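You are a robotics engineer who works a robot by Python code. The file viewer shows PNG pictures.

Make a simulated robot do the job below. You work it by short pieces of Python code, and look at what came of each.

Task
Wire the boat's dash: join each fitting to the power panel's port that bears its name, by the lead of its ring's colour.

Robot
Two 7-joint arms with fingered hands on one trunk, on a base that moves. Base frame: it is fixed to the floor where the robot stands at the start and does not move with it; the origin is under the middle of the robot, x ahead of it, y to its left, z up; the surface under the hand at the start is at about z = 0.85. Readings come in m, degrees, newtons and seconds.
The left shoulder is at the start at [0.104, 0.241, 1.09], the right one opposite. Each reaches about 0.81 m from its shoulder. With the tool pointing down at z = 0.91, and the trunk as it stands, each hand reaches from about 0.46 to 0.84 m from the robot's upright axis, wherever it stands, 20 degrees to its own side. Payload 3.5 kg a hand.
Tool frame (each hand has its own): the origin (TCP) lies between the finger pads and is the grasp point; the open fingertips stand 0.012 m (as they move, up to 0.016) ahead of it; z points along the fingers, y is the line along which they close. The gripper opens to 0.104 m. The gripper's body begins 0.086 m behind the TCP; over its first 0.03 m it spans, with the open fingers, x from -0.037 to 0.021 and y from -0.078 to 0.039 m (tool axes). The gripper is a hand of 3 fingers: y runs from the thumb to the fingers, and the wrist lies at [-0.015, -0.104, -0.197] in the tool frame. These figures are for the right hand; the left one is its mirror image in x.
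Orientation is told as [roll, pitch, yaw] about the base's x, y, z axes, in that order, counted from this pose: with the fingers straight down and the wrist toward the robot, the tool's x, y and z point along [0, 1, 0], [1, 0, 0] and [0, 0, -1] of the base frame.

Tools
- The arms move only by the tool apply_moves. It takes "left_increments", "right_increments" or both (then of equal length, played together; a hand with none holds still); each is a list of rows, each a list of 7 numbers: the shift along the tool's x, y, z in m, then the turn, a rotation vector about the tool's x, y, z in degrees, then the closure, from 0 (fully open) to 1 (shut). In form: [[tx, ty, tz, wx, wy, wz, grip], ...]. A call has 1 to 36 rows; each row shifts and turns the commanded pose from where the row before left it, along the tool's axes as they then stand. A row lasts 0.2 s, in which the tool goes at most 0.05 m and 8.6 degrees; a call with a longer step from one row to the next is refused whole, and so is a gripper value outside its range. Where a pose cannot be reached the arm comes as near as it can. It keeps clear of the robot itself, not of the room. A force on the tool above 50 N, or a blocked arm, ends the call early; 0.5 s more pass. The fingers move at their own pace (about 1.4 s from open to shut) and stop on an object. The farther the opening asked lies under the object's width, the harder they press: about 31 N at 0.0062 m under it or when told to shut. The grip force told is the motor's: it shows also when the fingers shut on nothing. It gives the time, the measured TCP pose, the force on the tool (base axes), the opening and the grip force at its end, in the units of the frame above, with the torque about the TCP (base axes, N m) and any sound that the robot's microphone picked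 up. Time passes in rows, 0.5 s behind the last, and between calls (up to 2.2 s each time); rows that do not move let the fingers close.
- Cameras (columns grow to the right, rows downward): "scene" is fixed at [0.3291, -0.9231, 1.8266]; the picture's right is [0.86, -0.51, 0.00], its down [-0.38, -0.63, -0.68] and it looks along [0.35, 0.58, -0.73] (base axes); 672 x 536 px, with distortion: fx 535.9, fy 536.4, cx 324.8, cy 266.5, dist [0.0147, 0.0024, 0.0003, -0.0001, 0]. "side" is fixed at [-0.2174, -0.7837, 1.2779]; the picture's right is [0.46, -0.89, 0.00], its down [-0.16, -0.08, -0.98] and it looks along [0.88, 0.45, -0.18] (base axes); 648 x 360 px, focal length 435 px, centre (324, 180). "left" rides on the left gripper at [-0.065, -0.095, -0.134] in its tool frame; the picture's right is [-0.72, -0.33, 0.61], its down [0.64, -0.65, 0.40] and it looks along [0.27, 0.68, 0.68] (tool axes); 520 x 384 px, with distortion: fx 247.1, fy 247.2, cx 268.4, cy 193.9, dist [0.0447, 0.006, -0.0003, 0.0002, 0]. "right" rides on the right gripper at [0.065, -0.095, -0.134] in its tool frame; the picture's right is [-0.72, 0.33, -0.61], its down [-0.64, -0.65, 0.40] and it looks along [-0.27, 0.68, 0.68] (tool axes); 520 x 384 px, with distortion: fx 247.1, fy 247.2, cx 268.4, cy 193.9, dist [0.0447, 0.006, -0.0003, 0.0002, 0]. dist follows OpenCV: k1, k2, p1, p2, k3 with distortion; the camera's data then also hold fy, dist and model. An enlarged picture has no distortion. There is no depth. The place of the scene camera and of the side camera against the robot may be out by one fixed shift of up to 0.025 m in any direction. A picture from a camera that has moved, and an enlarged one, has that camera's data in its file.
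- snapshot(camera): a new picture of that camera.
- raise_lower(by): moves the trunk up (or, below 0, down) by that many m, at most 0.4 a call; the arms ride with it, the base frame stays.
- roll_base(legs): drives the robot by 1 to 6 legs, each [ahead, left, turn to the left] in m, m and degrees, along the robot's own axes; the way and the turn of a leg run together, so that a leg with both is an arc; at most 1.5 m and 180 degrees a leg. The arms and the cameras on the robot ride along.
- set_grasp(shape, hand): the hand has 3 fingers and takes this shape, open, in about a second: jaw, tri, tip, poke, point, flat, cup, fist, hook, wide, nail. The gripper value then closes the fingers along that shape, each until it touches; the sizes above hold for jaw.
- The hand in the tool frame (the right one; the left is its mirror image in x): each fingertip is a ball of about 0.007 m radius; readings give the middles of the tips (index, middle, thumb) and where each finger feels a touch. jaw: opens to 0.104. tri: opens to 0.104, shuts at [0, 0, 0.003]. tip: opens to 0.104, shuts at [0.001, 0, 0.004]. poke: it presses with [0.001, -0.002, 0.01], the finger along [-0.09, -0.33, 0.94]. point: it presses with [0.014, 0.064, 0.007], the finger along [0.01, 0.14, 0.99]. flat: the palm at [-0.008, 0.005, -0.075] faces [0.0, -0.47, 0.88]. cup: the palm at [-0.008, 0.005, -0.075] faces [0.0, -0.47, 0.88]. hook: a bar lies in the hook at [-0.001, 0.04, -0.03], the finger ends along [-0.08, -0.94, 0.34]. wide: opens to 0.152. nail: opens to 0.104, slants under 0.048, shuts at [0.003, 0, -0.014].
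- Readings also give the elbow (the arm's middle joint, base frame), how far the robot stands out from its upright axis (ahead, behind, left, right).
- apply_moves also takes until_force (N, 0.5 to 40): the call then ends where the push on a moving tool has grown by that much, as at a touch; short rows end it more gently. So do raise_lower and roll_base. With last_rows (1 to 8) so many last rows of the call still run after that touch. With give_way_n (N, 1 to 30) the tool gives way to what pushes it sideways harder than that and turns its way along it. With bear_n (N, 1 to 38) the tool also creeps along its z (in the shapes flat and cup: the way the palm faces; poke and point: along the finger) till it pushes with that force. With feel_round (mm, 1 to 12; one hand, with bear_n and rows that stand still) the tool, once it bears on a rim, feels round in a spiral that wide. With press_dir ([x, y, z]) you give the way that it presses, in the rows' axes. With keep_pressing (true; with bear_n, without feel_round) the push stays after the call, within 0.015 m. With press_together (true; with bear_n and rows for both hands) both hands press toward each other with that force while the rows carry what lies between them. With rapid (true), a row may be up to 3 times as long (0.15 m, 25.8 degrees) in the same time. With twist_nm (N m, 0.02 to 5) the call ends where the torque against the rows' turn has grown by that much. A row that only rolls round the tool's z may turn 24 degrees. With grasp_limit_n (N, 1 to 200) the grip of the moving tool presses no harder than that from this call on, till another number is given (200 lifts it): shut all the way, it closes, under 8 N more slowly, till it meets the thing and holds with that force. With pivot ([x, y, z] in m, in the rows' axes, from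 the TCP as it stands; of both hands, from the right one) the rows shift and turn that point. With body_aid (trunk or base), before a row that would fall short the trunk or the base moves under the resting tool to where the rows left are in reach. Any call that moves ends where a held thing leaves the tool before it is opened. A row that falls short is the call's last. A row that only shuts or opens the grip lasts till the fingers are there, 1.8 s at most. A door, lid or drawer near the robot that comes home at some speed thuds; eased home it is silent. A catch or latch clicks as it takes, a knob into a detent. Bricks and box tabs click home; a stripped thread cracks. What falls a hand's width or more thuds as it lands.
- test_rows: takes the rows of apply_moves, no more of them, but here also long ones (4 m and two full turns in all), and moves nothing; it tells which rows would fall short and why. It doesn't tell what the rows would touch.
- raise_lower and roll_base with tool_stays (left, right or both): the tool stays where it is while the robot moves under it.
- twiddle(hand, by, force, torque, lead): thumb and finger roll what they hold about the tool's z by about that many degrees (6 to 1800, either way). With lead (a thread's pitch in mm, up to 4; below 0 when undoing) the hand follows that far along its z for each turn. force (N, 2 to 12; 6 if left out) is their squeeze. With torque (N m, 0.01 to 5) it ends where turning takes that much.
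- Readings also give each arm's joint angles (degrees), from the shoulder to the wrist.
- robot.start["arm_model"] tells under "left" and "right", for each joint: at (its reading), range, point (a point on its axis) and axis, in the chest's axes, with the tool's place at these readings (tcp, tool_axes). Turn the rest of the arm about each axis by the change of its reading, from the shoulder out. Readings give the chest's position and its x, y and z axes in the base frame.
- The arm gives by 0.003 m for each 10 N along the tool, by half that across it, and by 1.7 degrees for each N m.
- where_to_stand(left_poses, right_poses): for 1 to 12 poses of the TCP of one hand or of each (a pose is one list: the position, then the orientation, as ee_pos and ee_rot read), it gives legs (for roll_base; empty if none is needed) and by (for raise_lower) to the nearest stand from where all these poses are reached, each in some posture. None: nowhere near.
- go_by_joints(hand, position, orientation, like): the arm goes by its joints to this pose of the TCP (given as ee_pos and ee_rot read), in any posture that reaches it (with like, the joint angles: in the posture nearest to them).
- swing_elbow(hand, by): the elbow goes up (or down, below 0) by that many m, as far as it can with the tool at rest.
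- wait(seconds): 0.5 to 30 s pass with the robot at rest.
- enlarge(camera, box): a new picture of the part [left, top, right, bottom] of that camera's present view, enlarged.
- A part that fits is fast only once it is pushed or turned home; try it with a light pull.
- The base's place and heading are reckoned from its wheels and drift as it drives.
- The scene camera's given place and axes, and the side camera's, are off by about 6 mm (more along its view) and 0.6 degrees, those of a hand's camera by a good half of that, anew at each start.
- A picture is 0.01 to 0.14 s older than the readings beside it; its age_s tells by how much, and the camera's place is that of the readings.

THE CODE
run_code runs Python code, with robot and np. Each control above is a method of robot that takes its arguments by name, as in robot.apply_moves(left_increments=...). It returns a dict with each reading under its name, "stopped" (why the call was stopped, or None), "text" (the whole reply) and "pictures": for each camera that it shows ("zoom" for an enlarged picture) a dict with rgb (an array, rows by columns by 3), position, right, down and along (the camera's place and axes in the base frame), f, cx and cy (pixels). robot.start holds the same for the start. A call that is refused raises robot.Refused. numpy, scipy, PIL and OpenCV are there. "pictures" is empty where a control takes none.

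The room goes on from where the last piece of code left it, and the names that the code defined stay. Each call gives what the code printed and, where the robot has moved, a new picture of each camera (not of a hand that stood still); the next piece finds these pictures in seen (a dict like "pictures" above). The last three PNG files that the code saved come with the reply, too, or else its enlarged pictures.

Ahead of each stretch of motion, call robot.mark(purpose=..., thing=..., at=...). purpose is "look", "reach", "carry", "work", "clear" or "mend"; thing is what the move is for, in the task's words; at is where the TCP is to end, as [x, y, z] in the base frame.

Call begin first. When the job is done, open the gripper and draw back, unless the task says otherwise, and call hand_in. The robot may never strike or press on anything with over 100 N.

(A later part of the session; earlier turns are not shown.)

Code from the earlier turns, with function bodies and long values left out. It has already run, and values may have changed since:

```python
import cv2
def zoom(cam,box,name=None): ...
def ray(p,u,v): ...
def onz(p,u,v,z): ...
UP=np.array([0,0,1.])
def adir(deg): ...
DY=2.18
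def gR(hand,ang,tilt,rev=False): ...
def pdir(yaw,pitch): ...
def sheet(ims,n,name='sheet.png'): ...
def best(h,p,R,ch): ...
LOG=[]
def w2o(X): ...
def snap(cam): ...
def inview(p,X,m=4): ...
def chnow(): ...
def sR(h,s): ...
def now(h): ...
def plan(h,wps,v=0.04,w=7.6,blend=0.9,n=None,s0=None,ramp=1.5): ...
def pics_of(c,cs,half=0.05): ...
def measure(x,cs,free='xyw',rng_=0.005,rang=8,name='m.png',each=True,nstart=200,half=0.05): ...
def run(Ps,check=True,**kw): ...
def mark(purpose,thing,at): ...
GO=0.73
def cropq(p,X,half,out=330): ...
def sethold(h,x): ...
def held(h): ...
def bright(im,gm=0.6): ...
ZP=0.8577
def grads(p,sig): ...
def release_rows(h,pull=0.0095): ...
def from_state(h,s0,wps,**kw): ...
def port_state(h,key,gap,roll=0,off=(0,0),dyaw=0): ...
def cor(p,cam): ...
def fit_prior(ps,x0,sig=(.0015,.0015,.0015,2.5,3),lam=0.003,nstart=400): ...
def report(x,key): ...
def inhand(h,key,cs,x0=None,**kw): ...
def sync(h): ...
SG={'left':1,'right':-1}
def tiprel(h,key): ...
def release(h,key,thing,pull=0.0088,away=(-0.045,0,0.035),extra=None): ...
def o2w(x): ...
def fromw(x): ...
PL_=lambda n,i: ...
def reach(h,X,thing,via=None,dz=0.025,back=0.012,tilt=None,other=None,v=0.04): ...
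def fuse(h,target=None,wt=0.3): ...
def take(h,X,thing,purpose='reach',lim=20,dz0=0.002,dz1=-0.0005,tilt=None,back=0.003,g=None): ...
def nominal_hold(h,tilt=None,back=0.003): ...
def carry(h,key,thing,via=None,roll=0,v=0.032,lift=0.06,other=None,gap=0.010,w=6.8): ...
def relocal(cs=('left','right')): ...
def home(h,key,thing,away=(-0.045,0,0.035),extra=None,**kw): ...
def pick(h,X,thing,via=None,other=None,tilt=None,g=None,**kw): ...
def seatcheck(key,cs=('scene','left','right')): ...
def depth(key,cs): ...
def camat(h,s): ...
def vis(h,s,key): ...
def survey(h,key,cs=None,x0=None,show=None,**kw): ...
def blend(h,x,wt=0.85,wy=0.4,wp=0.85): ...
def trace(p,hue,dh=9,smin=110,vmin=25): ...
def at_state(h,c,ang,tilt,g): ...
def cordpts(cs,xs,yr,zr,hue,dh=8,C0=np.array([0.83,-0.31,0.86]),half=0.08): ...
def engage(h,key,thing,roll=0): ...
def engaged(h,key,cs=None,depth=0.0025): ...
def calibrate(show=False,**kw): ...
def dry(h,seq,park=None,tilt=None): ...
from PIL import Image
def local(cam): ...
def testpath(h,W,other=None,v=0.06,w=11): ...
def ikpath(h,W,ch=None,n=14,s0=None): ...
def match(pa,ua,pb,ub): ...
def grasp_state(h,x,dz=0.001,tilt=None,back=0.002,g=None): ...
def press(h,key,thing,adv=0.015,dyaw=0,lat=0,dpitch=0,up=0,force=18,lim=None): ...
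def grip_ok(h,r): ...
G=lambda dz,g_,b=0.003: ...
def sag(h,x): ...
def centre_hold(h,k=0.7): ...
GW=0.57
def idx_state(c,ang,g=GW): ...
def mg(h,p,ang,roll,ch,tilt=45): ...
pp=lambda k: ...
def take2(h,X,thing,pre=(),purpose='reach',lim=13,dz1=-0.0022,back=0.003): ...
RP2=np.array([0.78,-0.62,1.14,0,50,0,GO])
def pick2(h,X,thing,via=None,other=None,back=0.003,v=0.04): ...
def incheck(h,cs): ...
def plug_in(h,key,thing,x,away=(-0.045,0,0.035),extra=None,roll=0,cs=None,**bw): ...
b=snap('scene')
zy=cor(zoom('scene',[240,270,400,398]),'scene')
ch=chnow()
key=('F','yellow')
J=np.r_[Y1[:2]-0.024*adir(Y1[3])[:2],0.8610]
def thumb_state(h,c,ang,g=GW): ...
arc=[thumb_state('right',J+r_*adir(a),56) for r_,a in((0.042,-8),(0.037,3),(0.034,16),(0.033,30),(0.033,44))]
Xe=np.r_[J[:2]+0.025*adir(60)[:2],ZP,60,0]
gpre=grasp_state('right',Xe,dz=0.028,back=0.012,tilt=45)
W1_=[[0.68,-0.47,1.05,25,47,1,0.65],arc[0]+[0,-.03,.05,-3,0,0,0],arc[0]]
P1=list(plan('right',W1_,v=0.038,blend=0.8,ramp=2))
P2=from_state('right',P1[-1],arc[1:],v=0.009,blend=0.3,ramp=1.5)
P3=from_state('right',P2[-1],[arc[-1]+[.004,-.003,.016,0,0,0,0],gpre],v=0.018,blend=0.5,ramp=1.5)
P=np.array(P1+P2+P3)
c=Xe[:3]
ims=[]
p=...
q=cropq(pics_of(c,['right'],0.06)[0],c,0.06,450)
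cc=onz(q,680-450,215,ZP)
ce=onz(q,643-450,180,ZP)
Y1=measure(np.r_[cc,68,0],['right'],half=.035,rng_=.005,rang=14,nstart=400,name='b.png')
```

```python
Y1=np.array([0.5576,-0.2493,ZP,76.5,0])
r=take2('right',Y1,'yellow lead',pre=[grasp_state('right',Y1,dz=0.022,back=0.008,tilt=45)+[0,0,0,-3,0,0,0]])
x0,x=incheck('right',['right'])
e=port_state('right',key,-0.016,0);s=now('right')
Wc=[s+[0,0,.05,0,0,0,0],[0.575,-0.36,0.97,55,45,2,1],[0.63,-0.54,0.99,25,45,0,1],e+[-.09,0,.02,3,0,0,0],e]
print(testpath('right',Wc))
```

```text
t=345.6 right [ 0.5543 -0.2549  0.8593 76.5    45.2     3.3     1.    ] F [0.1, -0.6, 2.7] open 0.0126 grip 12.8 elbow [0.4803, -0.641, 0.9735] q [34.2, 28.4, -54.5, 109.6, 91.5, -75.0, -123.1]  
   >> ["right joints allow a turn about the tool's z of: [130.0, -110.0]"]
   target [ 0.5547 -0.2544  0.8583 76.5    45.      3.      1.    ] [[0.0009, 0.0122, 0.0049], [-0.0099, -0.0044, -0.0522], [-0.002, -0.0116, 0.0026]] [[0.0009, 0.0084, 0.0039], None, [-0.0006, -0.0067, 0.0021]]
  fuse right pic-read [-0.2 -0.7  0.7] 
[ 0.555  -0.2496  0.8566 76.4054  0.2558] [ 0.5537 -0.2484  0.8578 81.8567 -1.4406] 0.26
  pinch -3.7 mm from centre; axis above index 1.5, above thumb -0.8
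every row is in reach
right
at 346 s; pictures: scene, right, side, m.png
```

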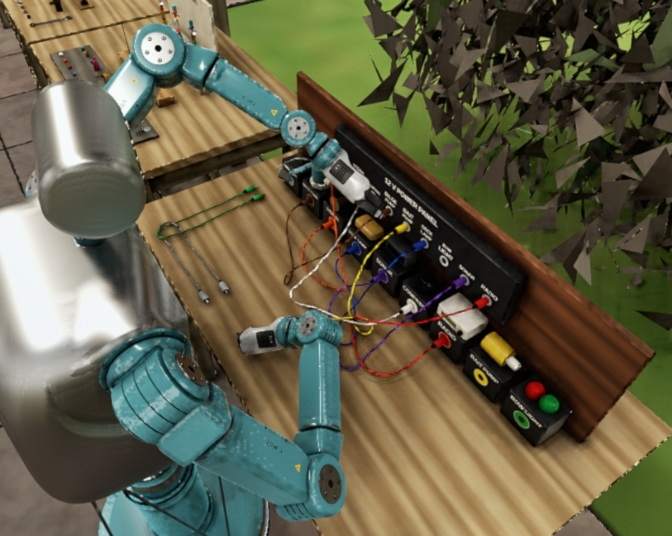

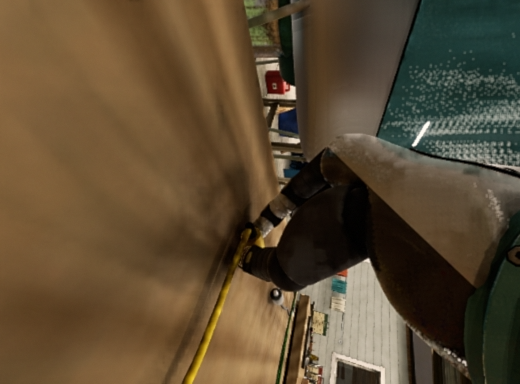

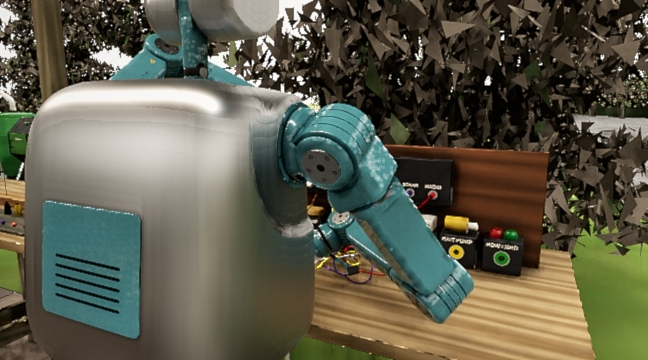

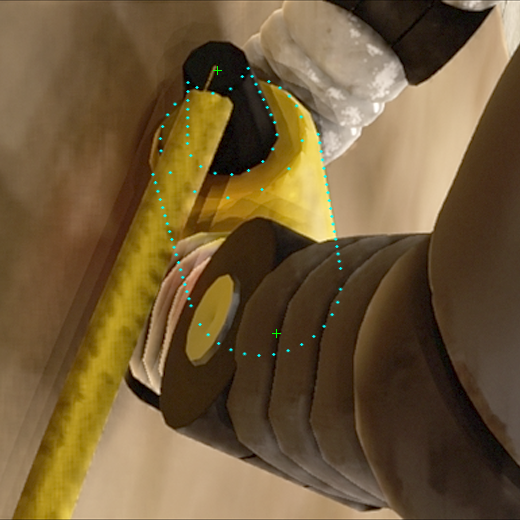

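```python
sethold('right',0.5*(x+x0))
carry('right',key,'yellow lead',lift=.09,gap=.009,roll=0,via=[[0.60,-0.37,1.055,55,45,2,1],[0.675,-0.54,1.04,20,45,0,1]],v=0.034)
if grip_ok('right',LOG[-1]): x,qs=survey('right',key,cs=['scene','left','right','side']);sag('right',x)
```

```text
t=350.5 right [ 0.8594 -0.5985  0.895   0.8    45.7    -0.2     1.    ] F [0.7, 0.9, -0.5] open 0.0111 grip 6.1 elbow [0.4535, -0.7368, 1.0319] q [31.6, 48.2, -20.0, 84.5, 89.6, -52.3, -107.4]  
   >> ["right joints allow a turn about the tool's z of: [100.0, -200.0]"]
   target [ 0.8591 -0.6011  0.8948  0.4888 45.999   0.032   1.    ] [[0.0003, 0.0119, 0.004], [-0.0091, -0.0033, -0.0592], [-0.0003, -0.0118, 0.0035]] [[0.001, 0.0077, 0.0035], None, [-0.0006, -0.0071, 0.0029]]
  fuse right pic-read [ 0.  -1.2 -1.7] ('tgt-read', array([-0.3, -2.6, -0.2]))
  local left 1 [0.3 0.1 0.3] [-0.03 -0.05  0.04]
  no local rings right
  prior
  tip [-8.6  1.4 -0.6] cone [-55.6   0.4  -0.5] yaw 1.2 pitch -0.1
  fit 0.18
  tip [-7.4 -0.5 -1.2] cone [-54.3   1.2  -2.4] yaw -2.0 pitch 1.5
  pinch -4.8 mm from centre; axis above index -0.9, above thumb -1.8
at 351 s; pictures: scene, right, side
```

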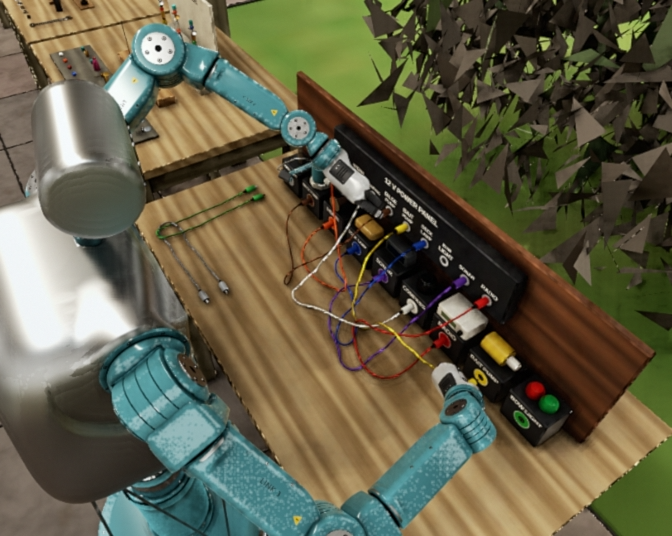

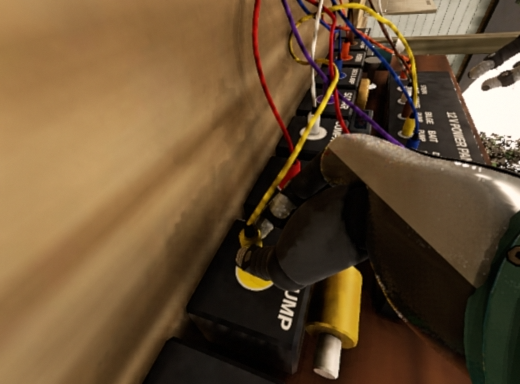

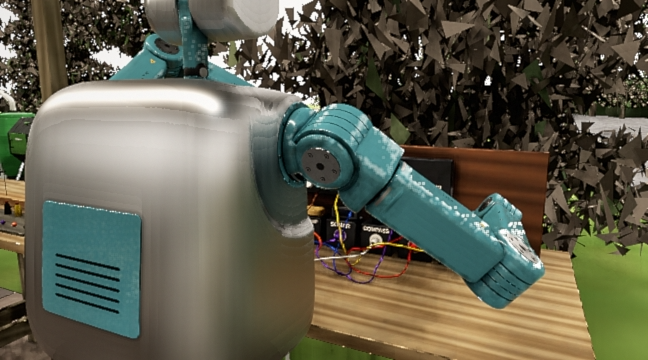

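```python
fuse('right');x,qs=survey('right',key,cs=['scene','left','right'],x0=x,sig=(.001,.001,.001,3,3));sag('right',x)
```

```text
fuse right pic-read [ 0.1  0.  -1. ] 
  local left 1 [0.3 0.1 0.3] [-0.03 -0.05  0.04]
  no local rings right
  prior
  tip [-7.4 -0.5 -1.2] cone [-54.3   1.2  -2.4] yaw -2.0 pitch 1.5
  fit 0.25
  tip [-7.1 -0.6 -1.2] cone [-54.    1.7  -2.7] yaw -2.8 pitch 1.7
  pinch -5.0 mm from centre; axis above index -0.5, above thumb -1.4
at 351 s; pictures: m.png
```

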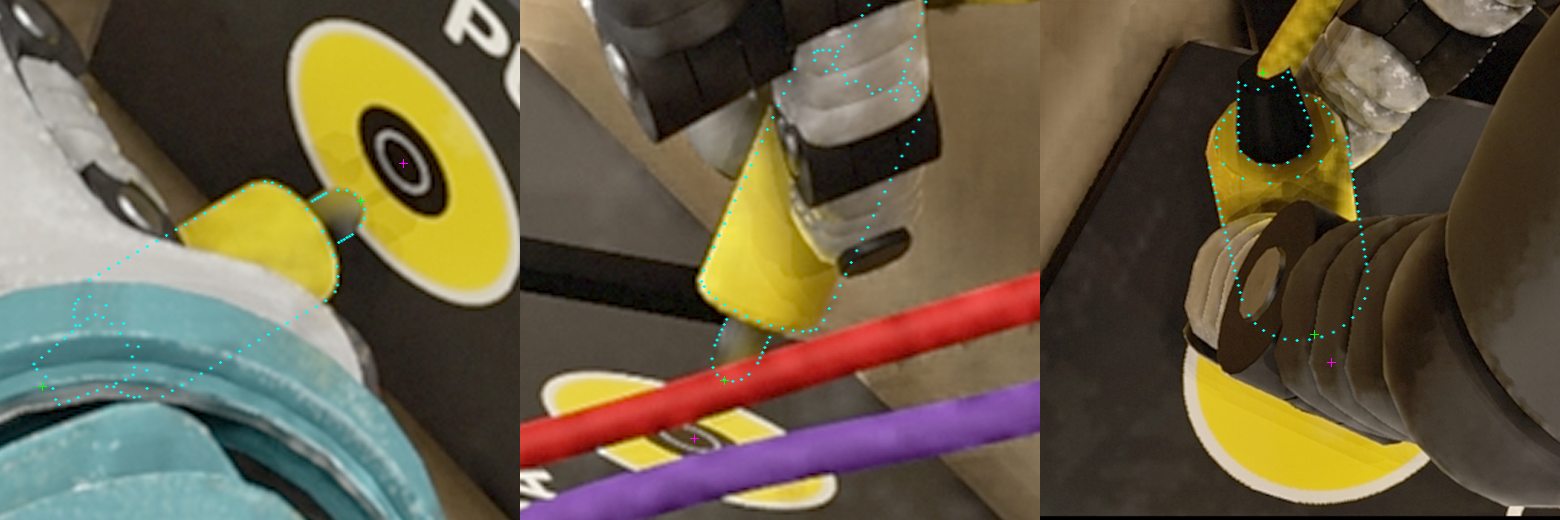

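```python
ok=plug_in('right',key,'yellow lead',x,away=(-0.06,-0.005,0.08),extra=[RP2],roll=0,cs=['scene','left','right'],wt=0.9,wy=0.6,wp=0.85);print(ok)
if ok: relocal();depth(key,['scene','left','right']);seatcheck(key)
```

```text
tip [-7.2 -0.4 -1.2] cone [-54.2   0.6  -2.4] yaw -1.2 pitch 1.5
t=352.4 right [ 0.8698 -0.5985  0.8968  2.3    44.6    -0.1     1.    ] F [-3.7, 0.6, 0.0] open 0.0131 grip 9.5 elbow [0.4666, -0.7269, 1.0377] q [35.7, 46.7, -21.1, 79.8, 90.7, -56.0, -109.9]  
   >> ["right joints allow a turn about the tool's z of: [100.0, -200.0]"]
tip rel. port [3.2 1.3 1.2] [[0.0016, 0.011, 0.0036], [-0.0086, -0.0034, -0.0578], [-0.0004, -0.0124, 0.0022]] [-0.03, 0.02, 0.01]
  local left 1 [0.2 0.  0.3] [-0.03 -0.05  0.03]
  no local rings right
  local left 1 [0.2 0.  0.3] [-0.03 -0.05  0.03]
  no local rings right
  prior
  tip [ 2.5  0.  -0. ] cone [-44.5   0.   -0. ] yaw -0.0 pitch 0.0
  fit 0.26
  tip [ 2.1 -0.2  0.1] cone [-44.8  -1.9   1.5] yaw 2.1 pitch -1.7
t=354.1 right [ 0.8799 -0.5993  0.897   1.9    45.1    -0.2     1.    ] F [-14.8, 1.1, 0.2] open 0.0117 grip 16.1 elbow [0.4759, -0.7224, 1.0332] q [37.7, 45.1, -21.7, 77.1, 90.0, -56.2, -111.0]  
   >> ["right joints allow a turn about the tool's z of: [100.0, -200.0]", 'heard: snap']
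[0.0, 0.06, 0.01] [[0.0027, 0.0111, 0.0035], [-0.0086, -0.0034, -0.0578], [0.0004, -0.0116, 0.003]] [[0.0019, 0.0076, 0.0039], None, [0.0017, -0.0064, 0.0026]]
t=357.7 right [ 0.7823 -0.6216  1.1382 -0.2    50.7     0.2     0.73  ] F [-0.1, 0.0, -0.8] open 0.0276 grip 0.2 elbow [0.4033, -0.8107, 1.1548] q [31.7, 75.0, -1.8, 112.1, 103.1, -59.4, -81.8]  
   >> ["right joints allow a turn about the tool's z of: [220.0, -150.0]"]
  fuse right pic-read [0.5 0.3 0.1] 
True
  local left 2 [0.3 0.2 0.6] [ 0.05 -0.06 -0.04]
  local right 2 [-0.4  0.3 -0.1] [0.08 0.05 0.06]
('F', 'yellow') ['scene', 'left', 'right'] 0.32  tip [8.9 0.2 0.3] cone [-38.   -1.3   0.2] yaw 1.8 pitch 0.1
at 358 s; pictures: scene, right, side, m.png, seat.png
```

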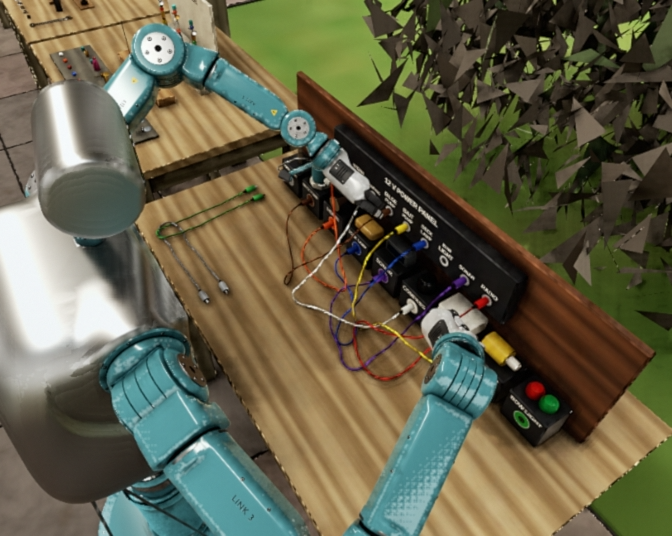

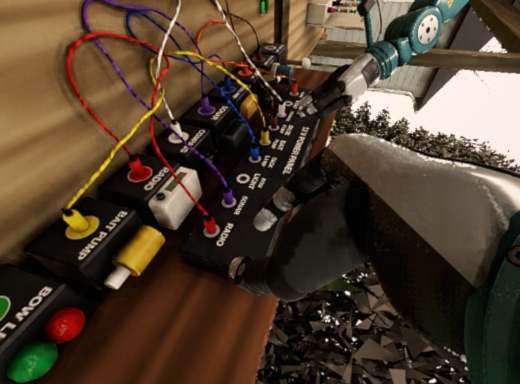

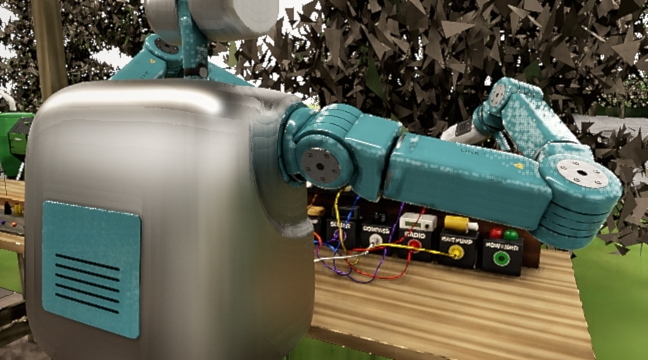

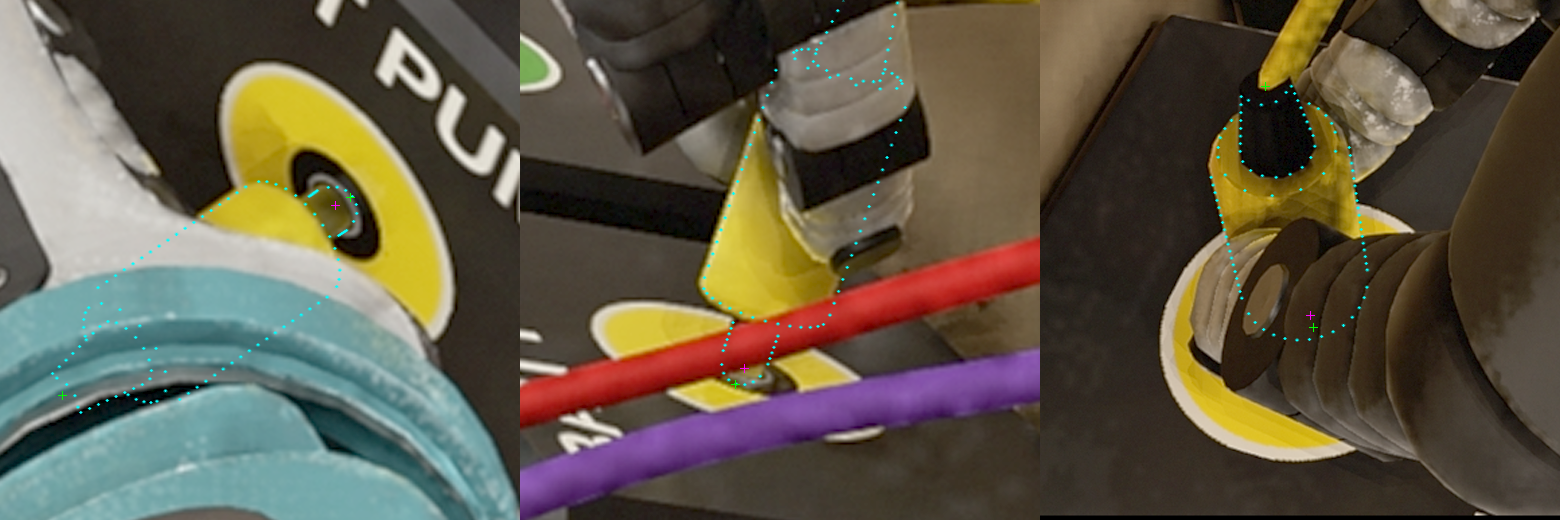

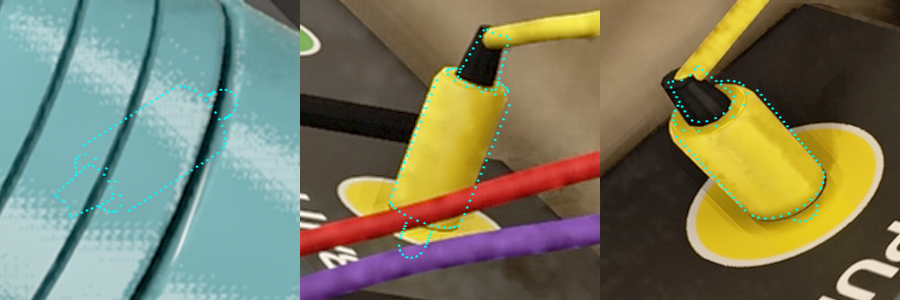

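```python
zt=zoom('scene',[145,200,205,248]);Image.fromarray(cv2.resize(bright(zt['rgb'],0.7),None,fx=1.3,fy=1.3,interpolation=cv2.INTER_CUBIC)).save('c.png')
G0=measure(PL_('green',0),['scene'],half=.035,rng_=.006,rang=12,nstart=200,name='a.png')
G1=measure(PL_('green',1),['scene'],half=.035,rng_=.006,rang=12,nstart=200,name='a.png')
S0=measure(PL_('grey',0),['scene'],half=.035,rng_=.008,rang=12,nstart=300,name='a.png')
S1=measure(PL_('grey',1),['scene'],half=.035,rng_=.008,rang=12,nstart=300,name='a.png')
z3=cor(zoom('scene',[125,170,305,314]),'scene');Image.fromarray(z3['rgb']).save('b.png')
```

```text
all ['scene'] [0.7686 0.215  0.8577 6.3102 0.    ] 0.48
  all ['scene'] [0.7711 0.1708 0.8577 3.4675 0.    ] 0.49
  all ['scene'] [  0.5554  -0.0881   0.8577 -90.8092   0.    ] 0.5
  all ['scene'] [  0.5039  -0.0911   0.8577 -87.0031   0.    ] 0.5
at 358 s; pictures: c.png, a.png, b.png
```

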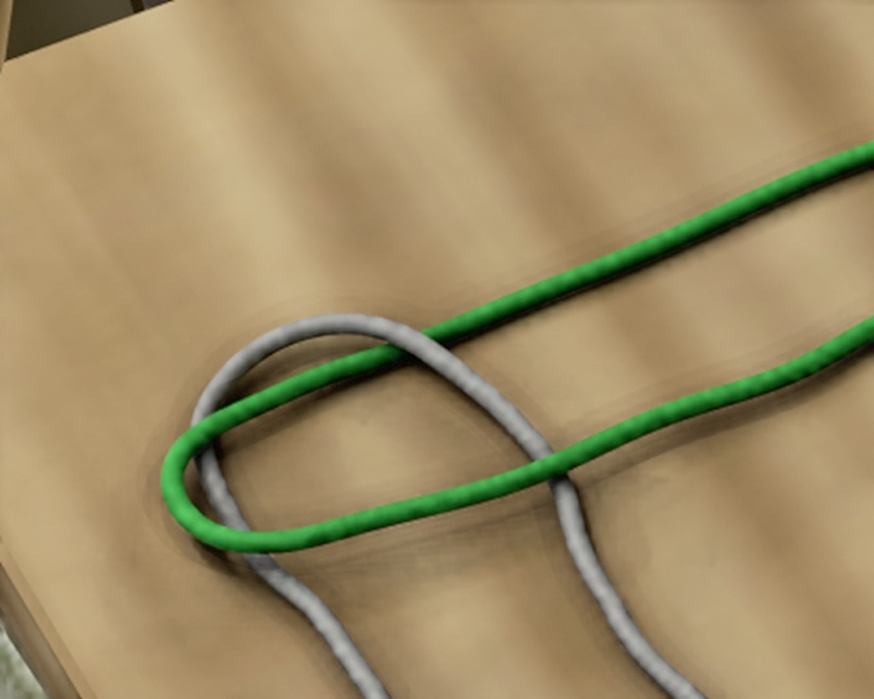

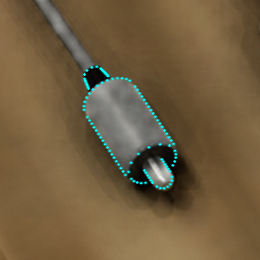

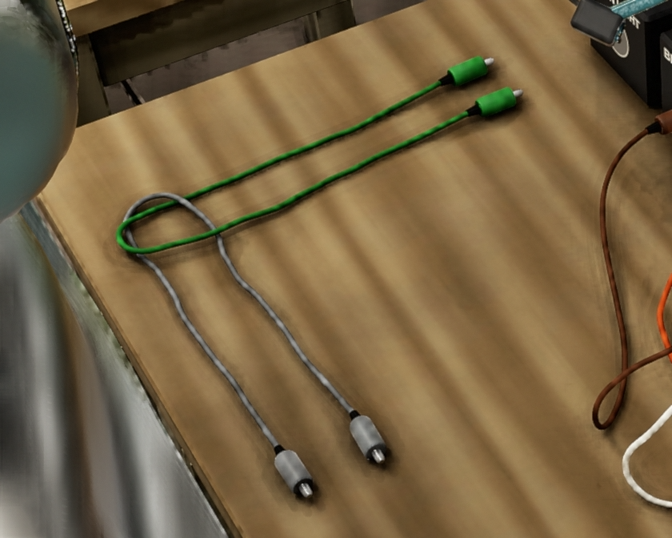

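```python
key=('P','green');nominal_hold('left',45);g=grasp_state('left',G1,tilt=45);e=port_state('left',key,-0.016,-18)
Wr=[[0.78,-0.02,1.09,3,43,-5,GO],[0.745,0.15,0.99,3,45,-3,GO],g+[-.02,0,.055,0,0,0,0],g]
Wu=[g+[0,0,.05,0,0,0,0],[0.71,0.18,1.04,0,52,0,1],[0.61,0.195,1.17,-8,68,0,1],[0.565,0.20,1.35,-15,88,0,1],[0.555,0.20,1.52,-20,100,0,1]]
Wt=[[0.535,0.05,1.53,-35,100,0,1],[0.61,-0.26,1.51,-55,95,0,1],[0.62,-0.40,1.40,-50,75,0,1]]
We=[[0.70,-0.43,1.20,-22,54,-10,1],e+[-.08,0,.01,0,0,0,0],e]
print(testpath('left',Wr+Wu+Wt+We));ikpath('left',Wr+Wu+Wt+We,n=34)
```

```text
every row is in reach
left 
margin 21.821981599659974
[ 0.84 -0.2   1.1   1.42 36.61 -7.29] [  65.   23.  -36.  100. -116.   74.  131.]
[ 0.82 -0.13  1.09  2.02 39.05 -6.41] [  56.   30.  -24.  109. -114.   79.  126.]
[ 0.79 -0.06  1.09  2.63 41.49 -5.54] [  49.   41.  -16.  114. -106.   77.  120.]
[ 0.78  0.    1.08  3.   43.28 -4.72] [  37.   40.    1.  114. -103.   83.  108.]
[ 0.76  0.07  1.04  3.   44.02 -3.98] [ 24.  54.   5. 110. -90.  71.  96.]
[ 0.75  0.13  1.    3.   44.75 -3.25] [ 10.  65.   7. 102. -75.  60.  78.]
[ 0.75  0.16  0.94  3.3  45.   -3.  ] [  8.  76.  -9.  92. -53.  46.  56.]
[ 0.76  0.17  0.87  3.47 45.   -3.  ] [ 18.  66. -21.  80. -55.  48.  47.]
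[ 0.76  0.17  0.92  3.16 45.63 -2.73] [ 20.  74. -24.  86. -49.  46.  50.]
[ 0.73  0.18  0.99  1.35 49.28 -1.16] [ 12.  96. -27.  97. -19.  38.  31.]
[ 0.7   0.18  1.05 -0.92 53.83  0.  ] [ 48. 105. -57. 103. -16.  43.  29.]
[ 0.65  0.19  1.11 -4.48 60.97  0.  ] [ 66. 114. -69. 107. -11.  51.  23.]
[ 0.61  0.19  1.17 -8.04 68.14  0.  ] [120. 118. -92. 107. -33.  70.  44.]
[  0.59   0.2    1.24 -10.82  76.05   0.  ] [121. 117. -83. 104. -27.  75.  44.]
[  0.57   0.2    1.31 -13.59  83.97   0.  ] [102. 117. -65.  99. -11.  76.  35.]
[  0.56   0.2    1.39 -16.06  90.54   0.  ] [ 90. 115. -50.  91.  -3.  78.  35.]
[  0.56   0.2    1.46 -18.22  95.72   0.  ] [ 70. 114. -28.  81.   5.  81.  34.]
[  0.55   0.19   1.52 -21.4  100.     0.  ] [ 53. 115. -10.  73.  13.  83.  34.]
[  0.54   0.11   1.53 -28.67 100.     0.  ] [ 58. 103.   4.  86.  -1.  74.  50.]
[  0.54   0.04   1.53 -35.6   99.85   0.  ] [ 94.  72.  -4.  97. -33.  74.  81.]
[  0.55  -0.03   1.52 -40.19  98.7    0.  ] [ 95.  61.  -6. 104. -42.  68.  88.]
[  0.57  -0.1    1.52 -44.79  97.55   0.  ] [ 98.  49. -10. 109. -51.  64.  94.]
[  0.59  -0.17   1.52 -49.39  96.4    0.  ] [ 99.  37. -16. 109. -59.  61.  96.]
[  0.61  -0.24   1.51 -53.99  95.25   0.  ] [100.  25. -21. 106. -67.  60.  96.]
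[  0.61  -0.31   1.47 -53.39  88.55   0.  ] [101.  20. -29. 107. -73.  58. 101.]
[  0.62  -0.36   1.43 -51.33  80.31   0.  ] [103.  15. -38. 108. -81.  57. 110.]
[  0.63  -0.4    1.38 -46.6   72.45  -1.22] [102.  11. -46. 108. -91.  57. 121.]
[  0.66  -0.41   1.31 -37.14  65.35  -4.59] [  92.    6.  -46.  112. -107.   64.  133.]
[  0.68  -0.42   1.24 -27.68  58.26  -7.97] [  87.    6.  -54.  112. -118.   63.  144.]
[  0.72  -0.43   1.18 -18.78  52.8  -11.07] [  76.    3.  -53.  110. -130.   65.  146.]
[  0.77  -0.41   1.12 -10.74  49.81 -13.73] [  70.    5.  -56.  104. -136.   59.  148.]
[  0.82  -0.4    1.07  -2.7   46.81 -16.39] [  65.    5.  -57.   96. -142.   51.  149.]
[  0.88  -0.4    1.03   2.16  45.   -18.  ] [  63.    1.  -53.   80. -141.   44.  141.]
[  0.93  -0.4    1.03   2.16  45.   -18.  ] [  74.    0.  -63.   62. -124.   31.  135.]
at 358 s; pictures: scene, side
```

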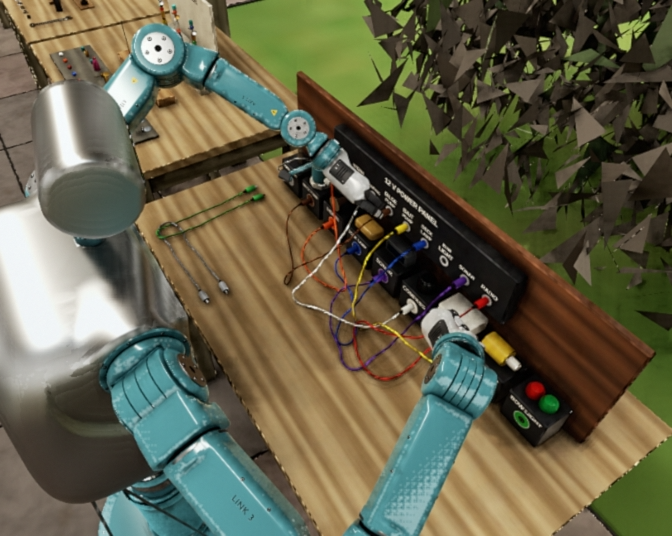

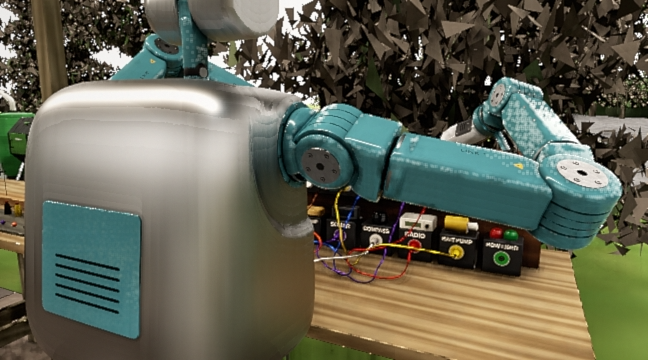

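```python
if pick2('left',G1,'green lead',via=[[0.78,-0.05,1.10,3,42,-5,GO],[0.745,0.14,1.0,3,45,-3,GO]]):
    x0,x=incheck('left',['scene','left'])
```

```text
t=361.4 left [ 0.7521  0.166   0.886   3.7    45.     -3.      0.73  ] F [0.0, -0.3, 0.1] open 0.0243 grip 0.0 elbow [0.3892, 0.2528, 1.19] q [94.6, 79.0, -123.0, 85.0, -3.8, 34.3, 16.5]  
   >> ["left joints allow a turn about the tool's z of: [180.0, -140.0]"]
   target [ 0.7566  0.1683  0.8855  3.4675 45.     -3.      0.73  ]
  fuse left pic-read [ 0.6 -0.4  0.6] ('tgt-read', array([ 4.5,  2.3, -0.5]))
  own camera: along 1.9 across -2.7 yaw -0.4 score 0.53
t=363.8 left [ 0.7652  0.1671  0.8601  3.7    45.     -3.      1.    ] F [-0.6, -0.3, 1.2] open 0.0116 grip 10.8 elbow [0.4123, 0.2435, 1.1805] q [87.4, 73.8, -120.0, 78.0, 3.4, 35.8, 10.0]  
   >> ["left joints allow a turn about the tool's z of: [180.0, -150.0]"]
   target [ 0.7661  0.1682  0.8583  3.4675 45.     -3.      1.    ] [[-0.0019, 0.011, 0.0041], [0.0093, -0.0024, -0.0521], [0.0011, -0.0127, 0.0024]] [[-0.0001, 0.0078, 0.0039], None, [0.0011, -0.0084, 0.0049]]
  fuse left pic-read [-0.8  0.9 -1.1] 
[0.7704 0.1683 0.8563 3.6908 0.0416] [0.7713 0.1673 0.8567 6.9926 2.3959] 0.24
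  pinch -4.3 mm from centre; axis above index 0.7, above thumb -1.4
at 364 s; pictures: scene, left, side, pre.png, m.png
```

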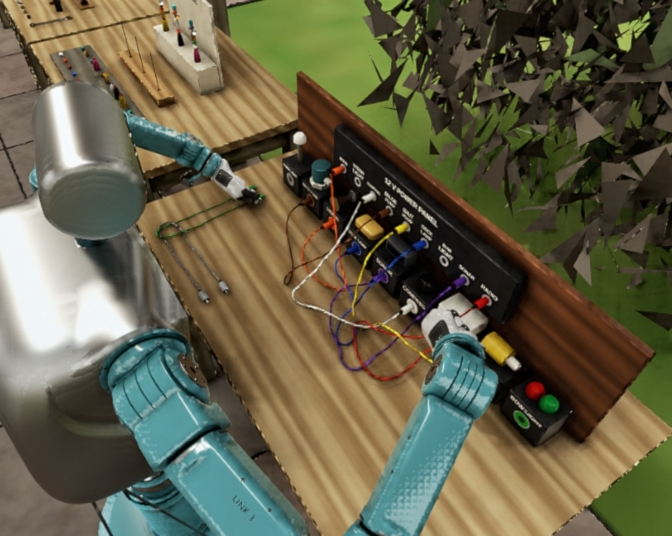

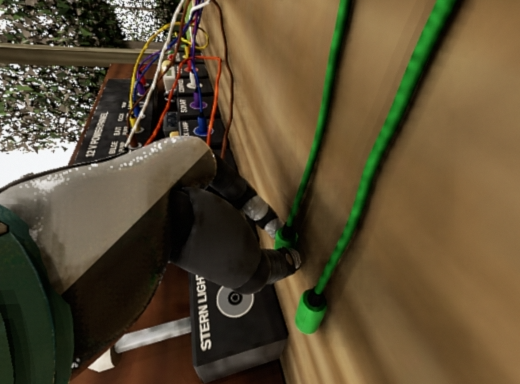

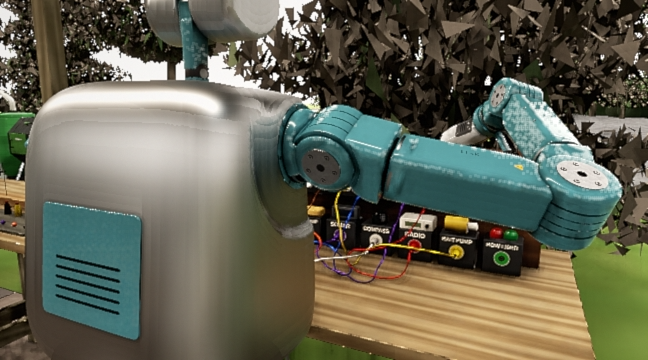

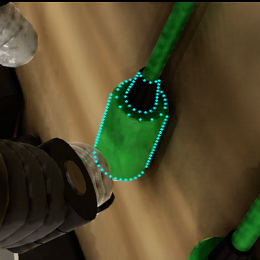

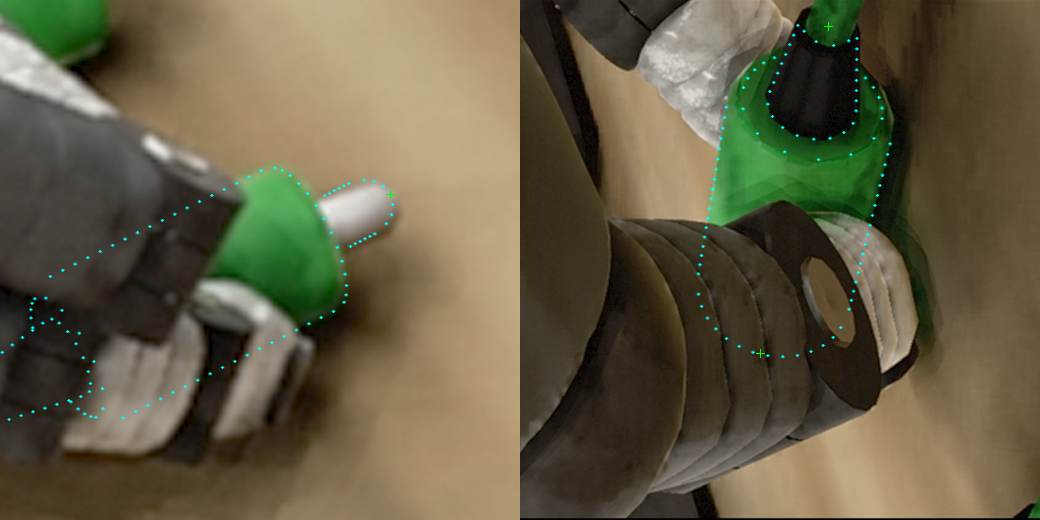

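```python
sethold('left',0.3*x+0.7*x0);s=now('left')
P=plan('left',[s+[0,0,.05,0,0,0,0],[0.715,0.18,1.04,0,52,0,1],[0.62,0.19,1.17,-8,68,0,1],[0.575,0.195,1.35,-15,88,0,1],[0.56,0.19,1.515,-20,100,0,1]],v=0.032,blend=0.9,ramp=3.5);print(len(P))
mark('carry','green lead',port_state('left',key,0.009,-18));r=run({'left':P});print(r['left_fingertips'],r.get('left_touch'));fuse('left')
z3=zoom('scene',[115,100,355,320]);Image.fromarray(z3['rgb']).save('b.png')
```

```text
25
t=369.3 left [  0.5618   0.1895   1.5141 -20.1     99.9     -0.1      1.    ] F [0.6, 0.0, -0.5] open 0.01 grip 5.9 elbow [0.3234, 0.2611, 1.2477] q [133.9, 88.0, -57.2, 75.1, -26.2, 84.2, 59.8]  
   >> ["left joints allow a turn about the tool's z of: [250.0, -290.0]"]
[[-0.0019, 0.011, 0.0041], [0.0085, -0.0021, -0.0595], [0.0008, -0.0135, 0.0035]] [[0.0011, 0.0072, 0.0039], None, [0.0005, -0.0085, 0.0025]]
  fuse left pic-read [0.8 0.1 0.9]
at 369 s; pictures: scene, left, side, b.png
```

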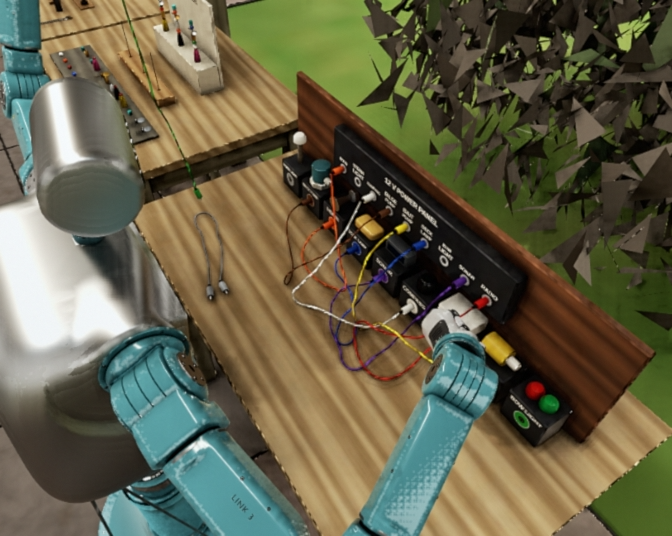

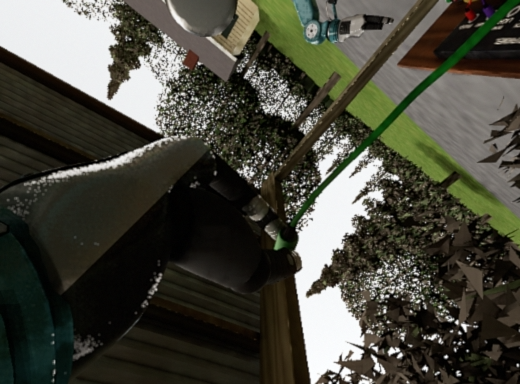

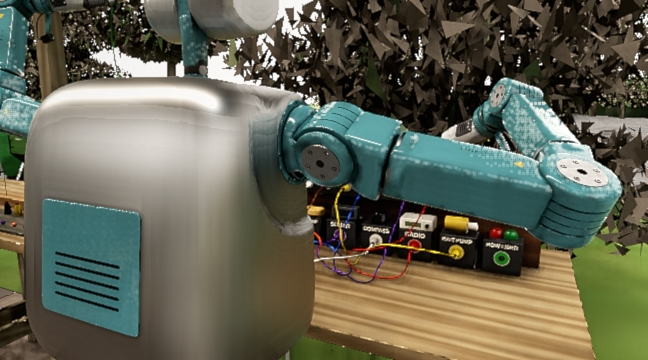

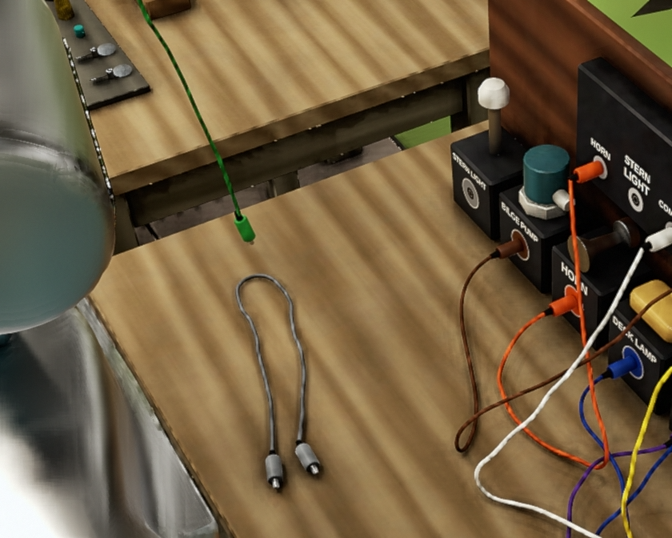

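```python
z3=cor(zoom('scene',[115,100,355,320]),'scene');Image.fromarray(z3['rgb']).save('b.png')
o,d=ray(z3,252,243);h_=held('left');Jh=h_[:3]-pdir(h_[3],h_[4])*0.024;print(Jh)
for z in(0.87,0.90,0.93,0.96): print(z,onz(z3,252,243,z))
Wt=[[0.59,-0.05,1.53,-38,100,0,1],[0.65,-0.42,1.515,-58,96,0,1],[0.65,-0.505,1.445,-60,88,0,1],[0.615,-0.575,1.35,-58,74,0,1]]
e=port_state('left',key,-0.016,-18);We=[[0.70,-0.47,1.21,-26,55,-10,1],e+[-.08,0,.01,0,0,0,0],e]
print(testpath('left',Wt+We));ikpath('left',Wt+We,n=20)
```

```text
[0.555  0.1919 1.4978]
0.87 [0.6258 0.2274 0.87  ]
0.9 [0.6166 0.1914 0.9   ]
0.93 [0.6074 0.1554 0.93  ]
0.96 [0.5982 0.1194 0.96  ]
every row is in reach
left 
margin 20.627367452973267
[  0.57   0.14   1.52 -23.76  99.9   -0.03] [ 59. 102.  -0.  84.  -5.  74.  47.]
[  0.58   0.07   1.52 -28.96  99.94  -0.02] [ 91.  79. -12.  94. -30.  70.  70.]
[  0.58   0.     1.53 -34.16  99.97  -0.01] [103.  76. -27. 101. -28.  60.  71.]
[  0.59  -0.07   1.53 -38.98  99.8    0.  ] [116.  72. -45. 106. -25.  50.  69.]
[  0.6   -0.14   1.53 -42.73  99.05   0.  ] [127.  65. -61. 109. -22.  40.  66.]
[  0.62  -0.21   1.52 -46.48  98.3    0.  ] [122.  53. -56. 109. -33.  35.  73.]
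[  0.63  -0.28   1.52 -50.22  97.56   0.  ] [127.  44. -67. 106. -28.  29.  66.]
[  0.64  -0.35   1.52 -53.97  96.81   0.  ] [131.  33. -74.  98. -18.  25.  55.]
[  0.65  -0.41   1.52 -57.72  96.06   0.  ] [132.  20. -78.  88.  -7.  25.  43.]
[  0.65  -0.47   1.47 -59.18  91.26   0.  ] [131.  12. -81.  84.  -7.  24.  42.]
[  0.64  -0.52   1.43 -59.59  85.1    0.  ] [137.   5. -92.  82.  13.  23.  30.]
[  0.62  -0.56   1.37 -58.44  77.11   0.  ] [131.  -2. -86.  82. -23.  20.  64.]
[  0.63  -0.55   1.32 -51.05  69.87  -2.17] [136.  -2. -96.  88. -19.  12.  71.]
[  0.66  -0.51   1.27 -39.63  63.09  -5.74] [ 141.    1. -107.   97.   -9.    2.   74.]
[  0.69  -0.48   1.22 -28.07  56.23  -9.35] [ 138.    4. -111.  103.   30.   -7.   42.]
[  0.74  -0.45   1.17 -19.4   52.46 -11.95] [ 126.    8. -109.  103.   37.  -16.   29.]
[  0.78  -0.43   1.12 -11.35  49.37 -14.32] [ 112.   10. -105.   99.   35.  -22.   23.]
[  0.82  -0.41   1.07  -3.31  46.28 -16.68] [ 105.   11. -107.   93.   25.  -22.   32.]
[  0.88  -0.4    1.03   1.16  44.55 -18.  ] [  97.    8. -104.   79.   31.  -17.   22.]
[  0.93  -0.4    1.03   1.16  44.55 -18.  ] [ 102.    0. -116.   61.   42.   -2.   21.]
at 372 s; pictures: scene, side, b.png
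```

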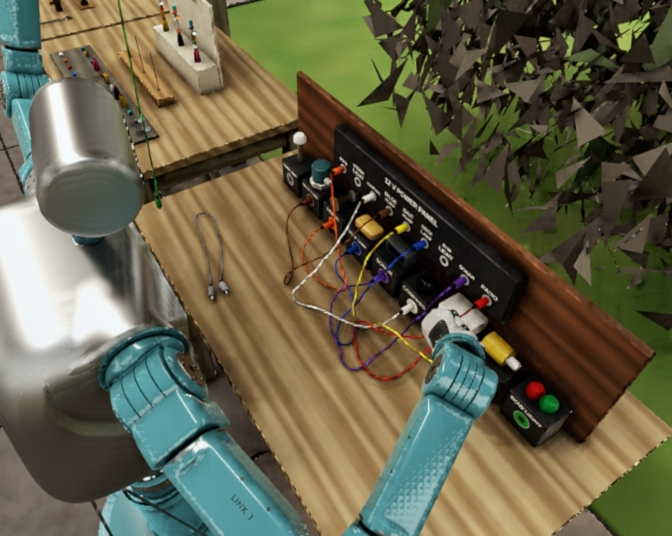

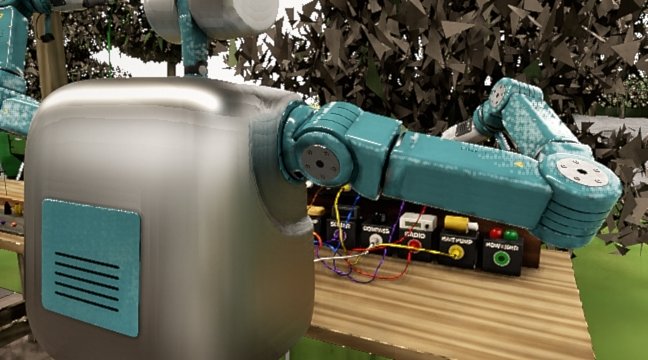

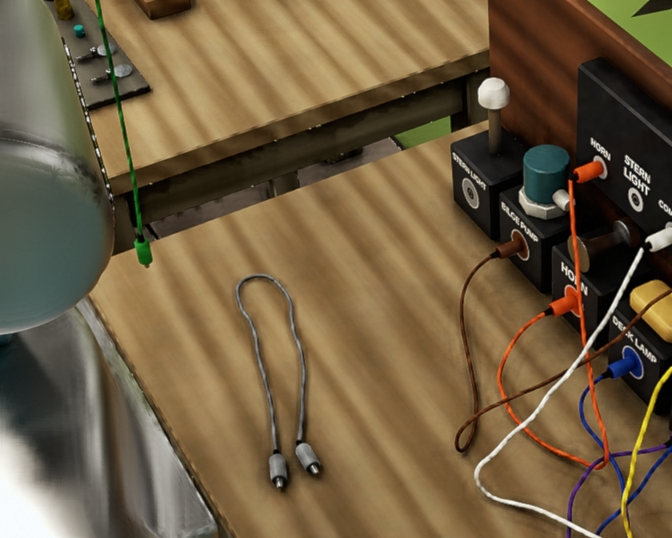

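```python
Wt=[[0.575,-0.05,1.545,-38,100,0,1],[0.615,-0.42,1.53,-58,97,0,1],[0.635,-0.515,1.47,-60,91,0,1]]
P1=list(plan('left',Wt+[[0.625,-0.56,1.40,-60,82,0,1],[0.615,-0.59,1.335,-57,72,0,1]],v=0.032,blend=0.9,ramp=4));print(len(P1))
mark('carry','green lead',port_state('left',key,0.009,-18));r=run({'left':np.array(P1)});print(r['left_fingertips'],r.get('left_touch'));fuse('left')
z3=zoom('scene',[240,300,480,500]);Image.fromarray(z3['rgb']).save('b.png')
```

```text
32
t=378.7 left [  0.6136  -0.5891   1.3355 -57.1     72.1      0.       1.    ] F [0.0, 0.3, 0.1] open 0.0112 grip 5.7 elbow [0.5544, -0.1031, 1.3847] q [133.3, -8.1, -90.2, 79.1, -21.8, 18.4, 68.0]  
   >> ["left joints allow a turn about the tool's z of: [60.0, -120.0]"]
[[-0.0019, 0.011, 0.0041], [0.0084, -0.0016, -0.0581], [0.0008, -0.0135, 0.0035]] [[0.0003, 0.0066, 0.0036], None, [0.0008, -0.0079, 0.0026]]
  fuse left pic-read [ 0.2 -0.8  0.2]
at 379 s; pictures: scene, left, side, b.png
```

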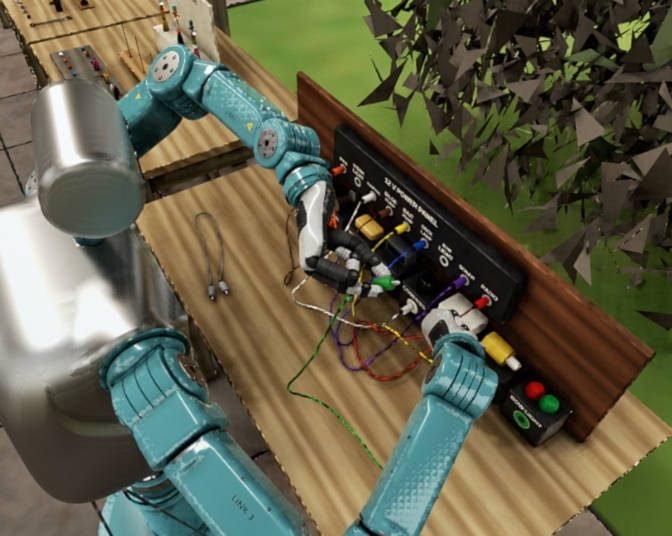

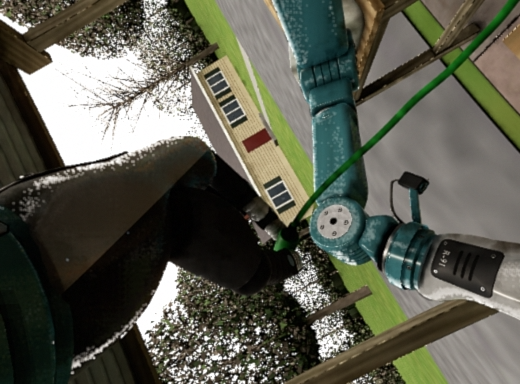

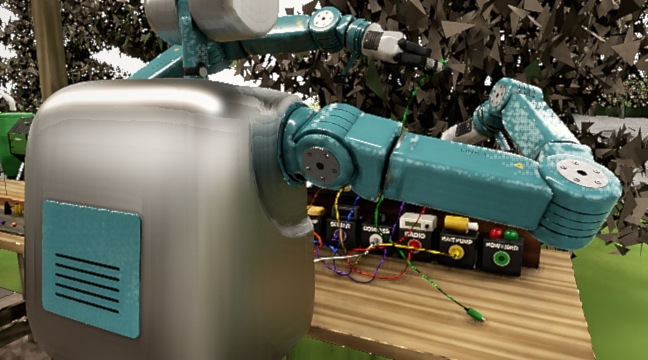

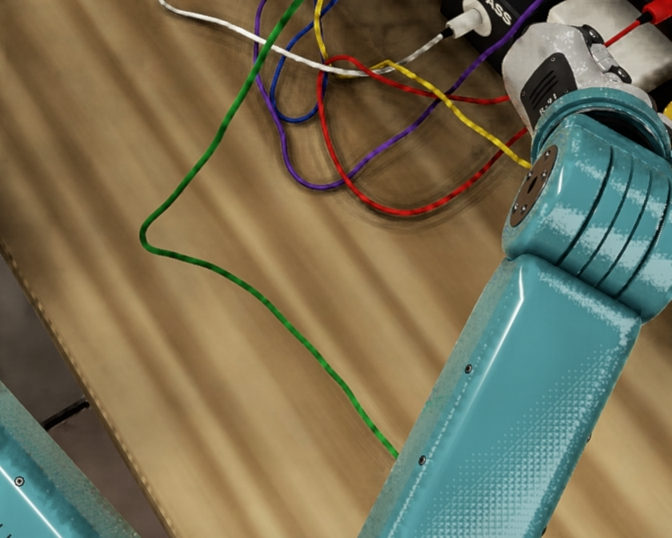

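```python
e=port_state('left',key,0.010,-18,dyaw=-1)
P=plan('left',[[0.70,-0.46,1.25,-28,57,-8,1],e+np.r_[-adir(DY)*.06+UP*.012,0,0,0,0],e],v=0.032,blend=0.8,ramp=2.5)
mark('carry','green lead',e);r=run({'left':P});print(e,r['left_fingertips'],r.get('left_touch'));fuse('left',e)
if grip_ok('left',r): x,qs=survey('left',key,cs=['scene','left','right'],sig=(.002,.002,.002,4,5));sag('left',x)
```

```text
t=382.7 left [  0.9019  -0.3947   1.0281   0.1     44.5    -17.8      1.    ] F [-0.4, 0.1, 0.4] open 0.0116 grip 5.5 elbow [0.6179, -0.0444, 1.2486] q [107.0, 2.0, -121.7, 70.2, -16.8, -6.2, 85.1]  
   >> ["left joints allow a turn about the tool's z of: [60.0, -130.0]"]
[  0.9006  -0.3965   1.0284   0.1624  44.5535 -18.       1.    ] [[-0.001, 0.0106, 0.002], [0.0083, -0.0015, -0.0574], [0.0008, -0.0135, 0.0035]] [[-0.0018, 0.0055, 0.0032], None, [0.0007, -0.0092, 0.003]]
  fuse left pic-read [-0.3 -0.1 -0.8] ('tgt-read', array([-1.3, -1.8,  0.3]))
  no local rings left
  no local rings right
  local left 1 [-0.  -0.   0.1] [-0.02 -0.   -0.  ]
  local right 1 [-0.3  0.2 -0.2] [-0.02  0.06  0.08]
  prior
  tip [-9.3  1.2 -0.6] cone [-56.3   2.2  -0.5] yaw -1.1 pitch -0.1
  fit 0.25
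  tip [-10.3   0.9   3.9] cone [-56.6   4.   -3.8] yaw -3.8 pitch 9.4
  pinch -3.3 mm from centre; axis above index -4.1, above thumb 3.1
at 383 s; pictures: scene, left, side, m.png
```

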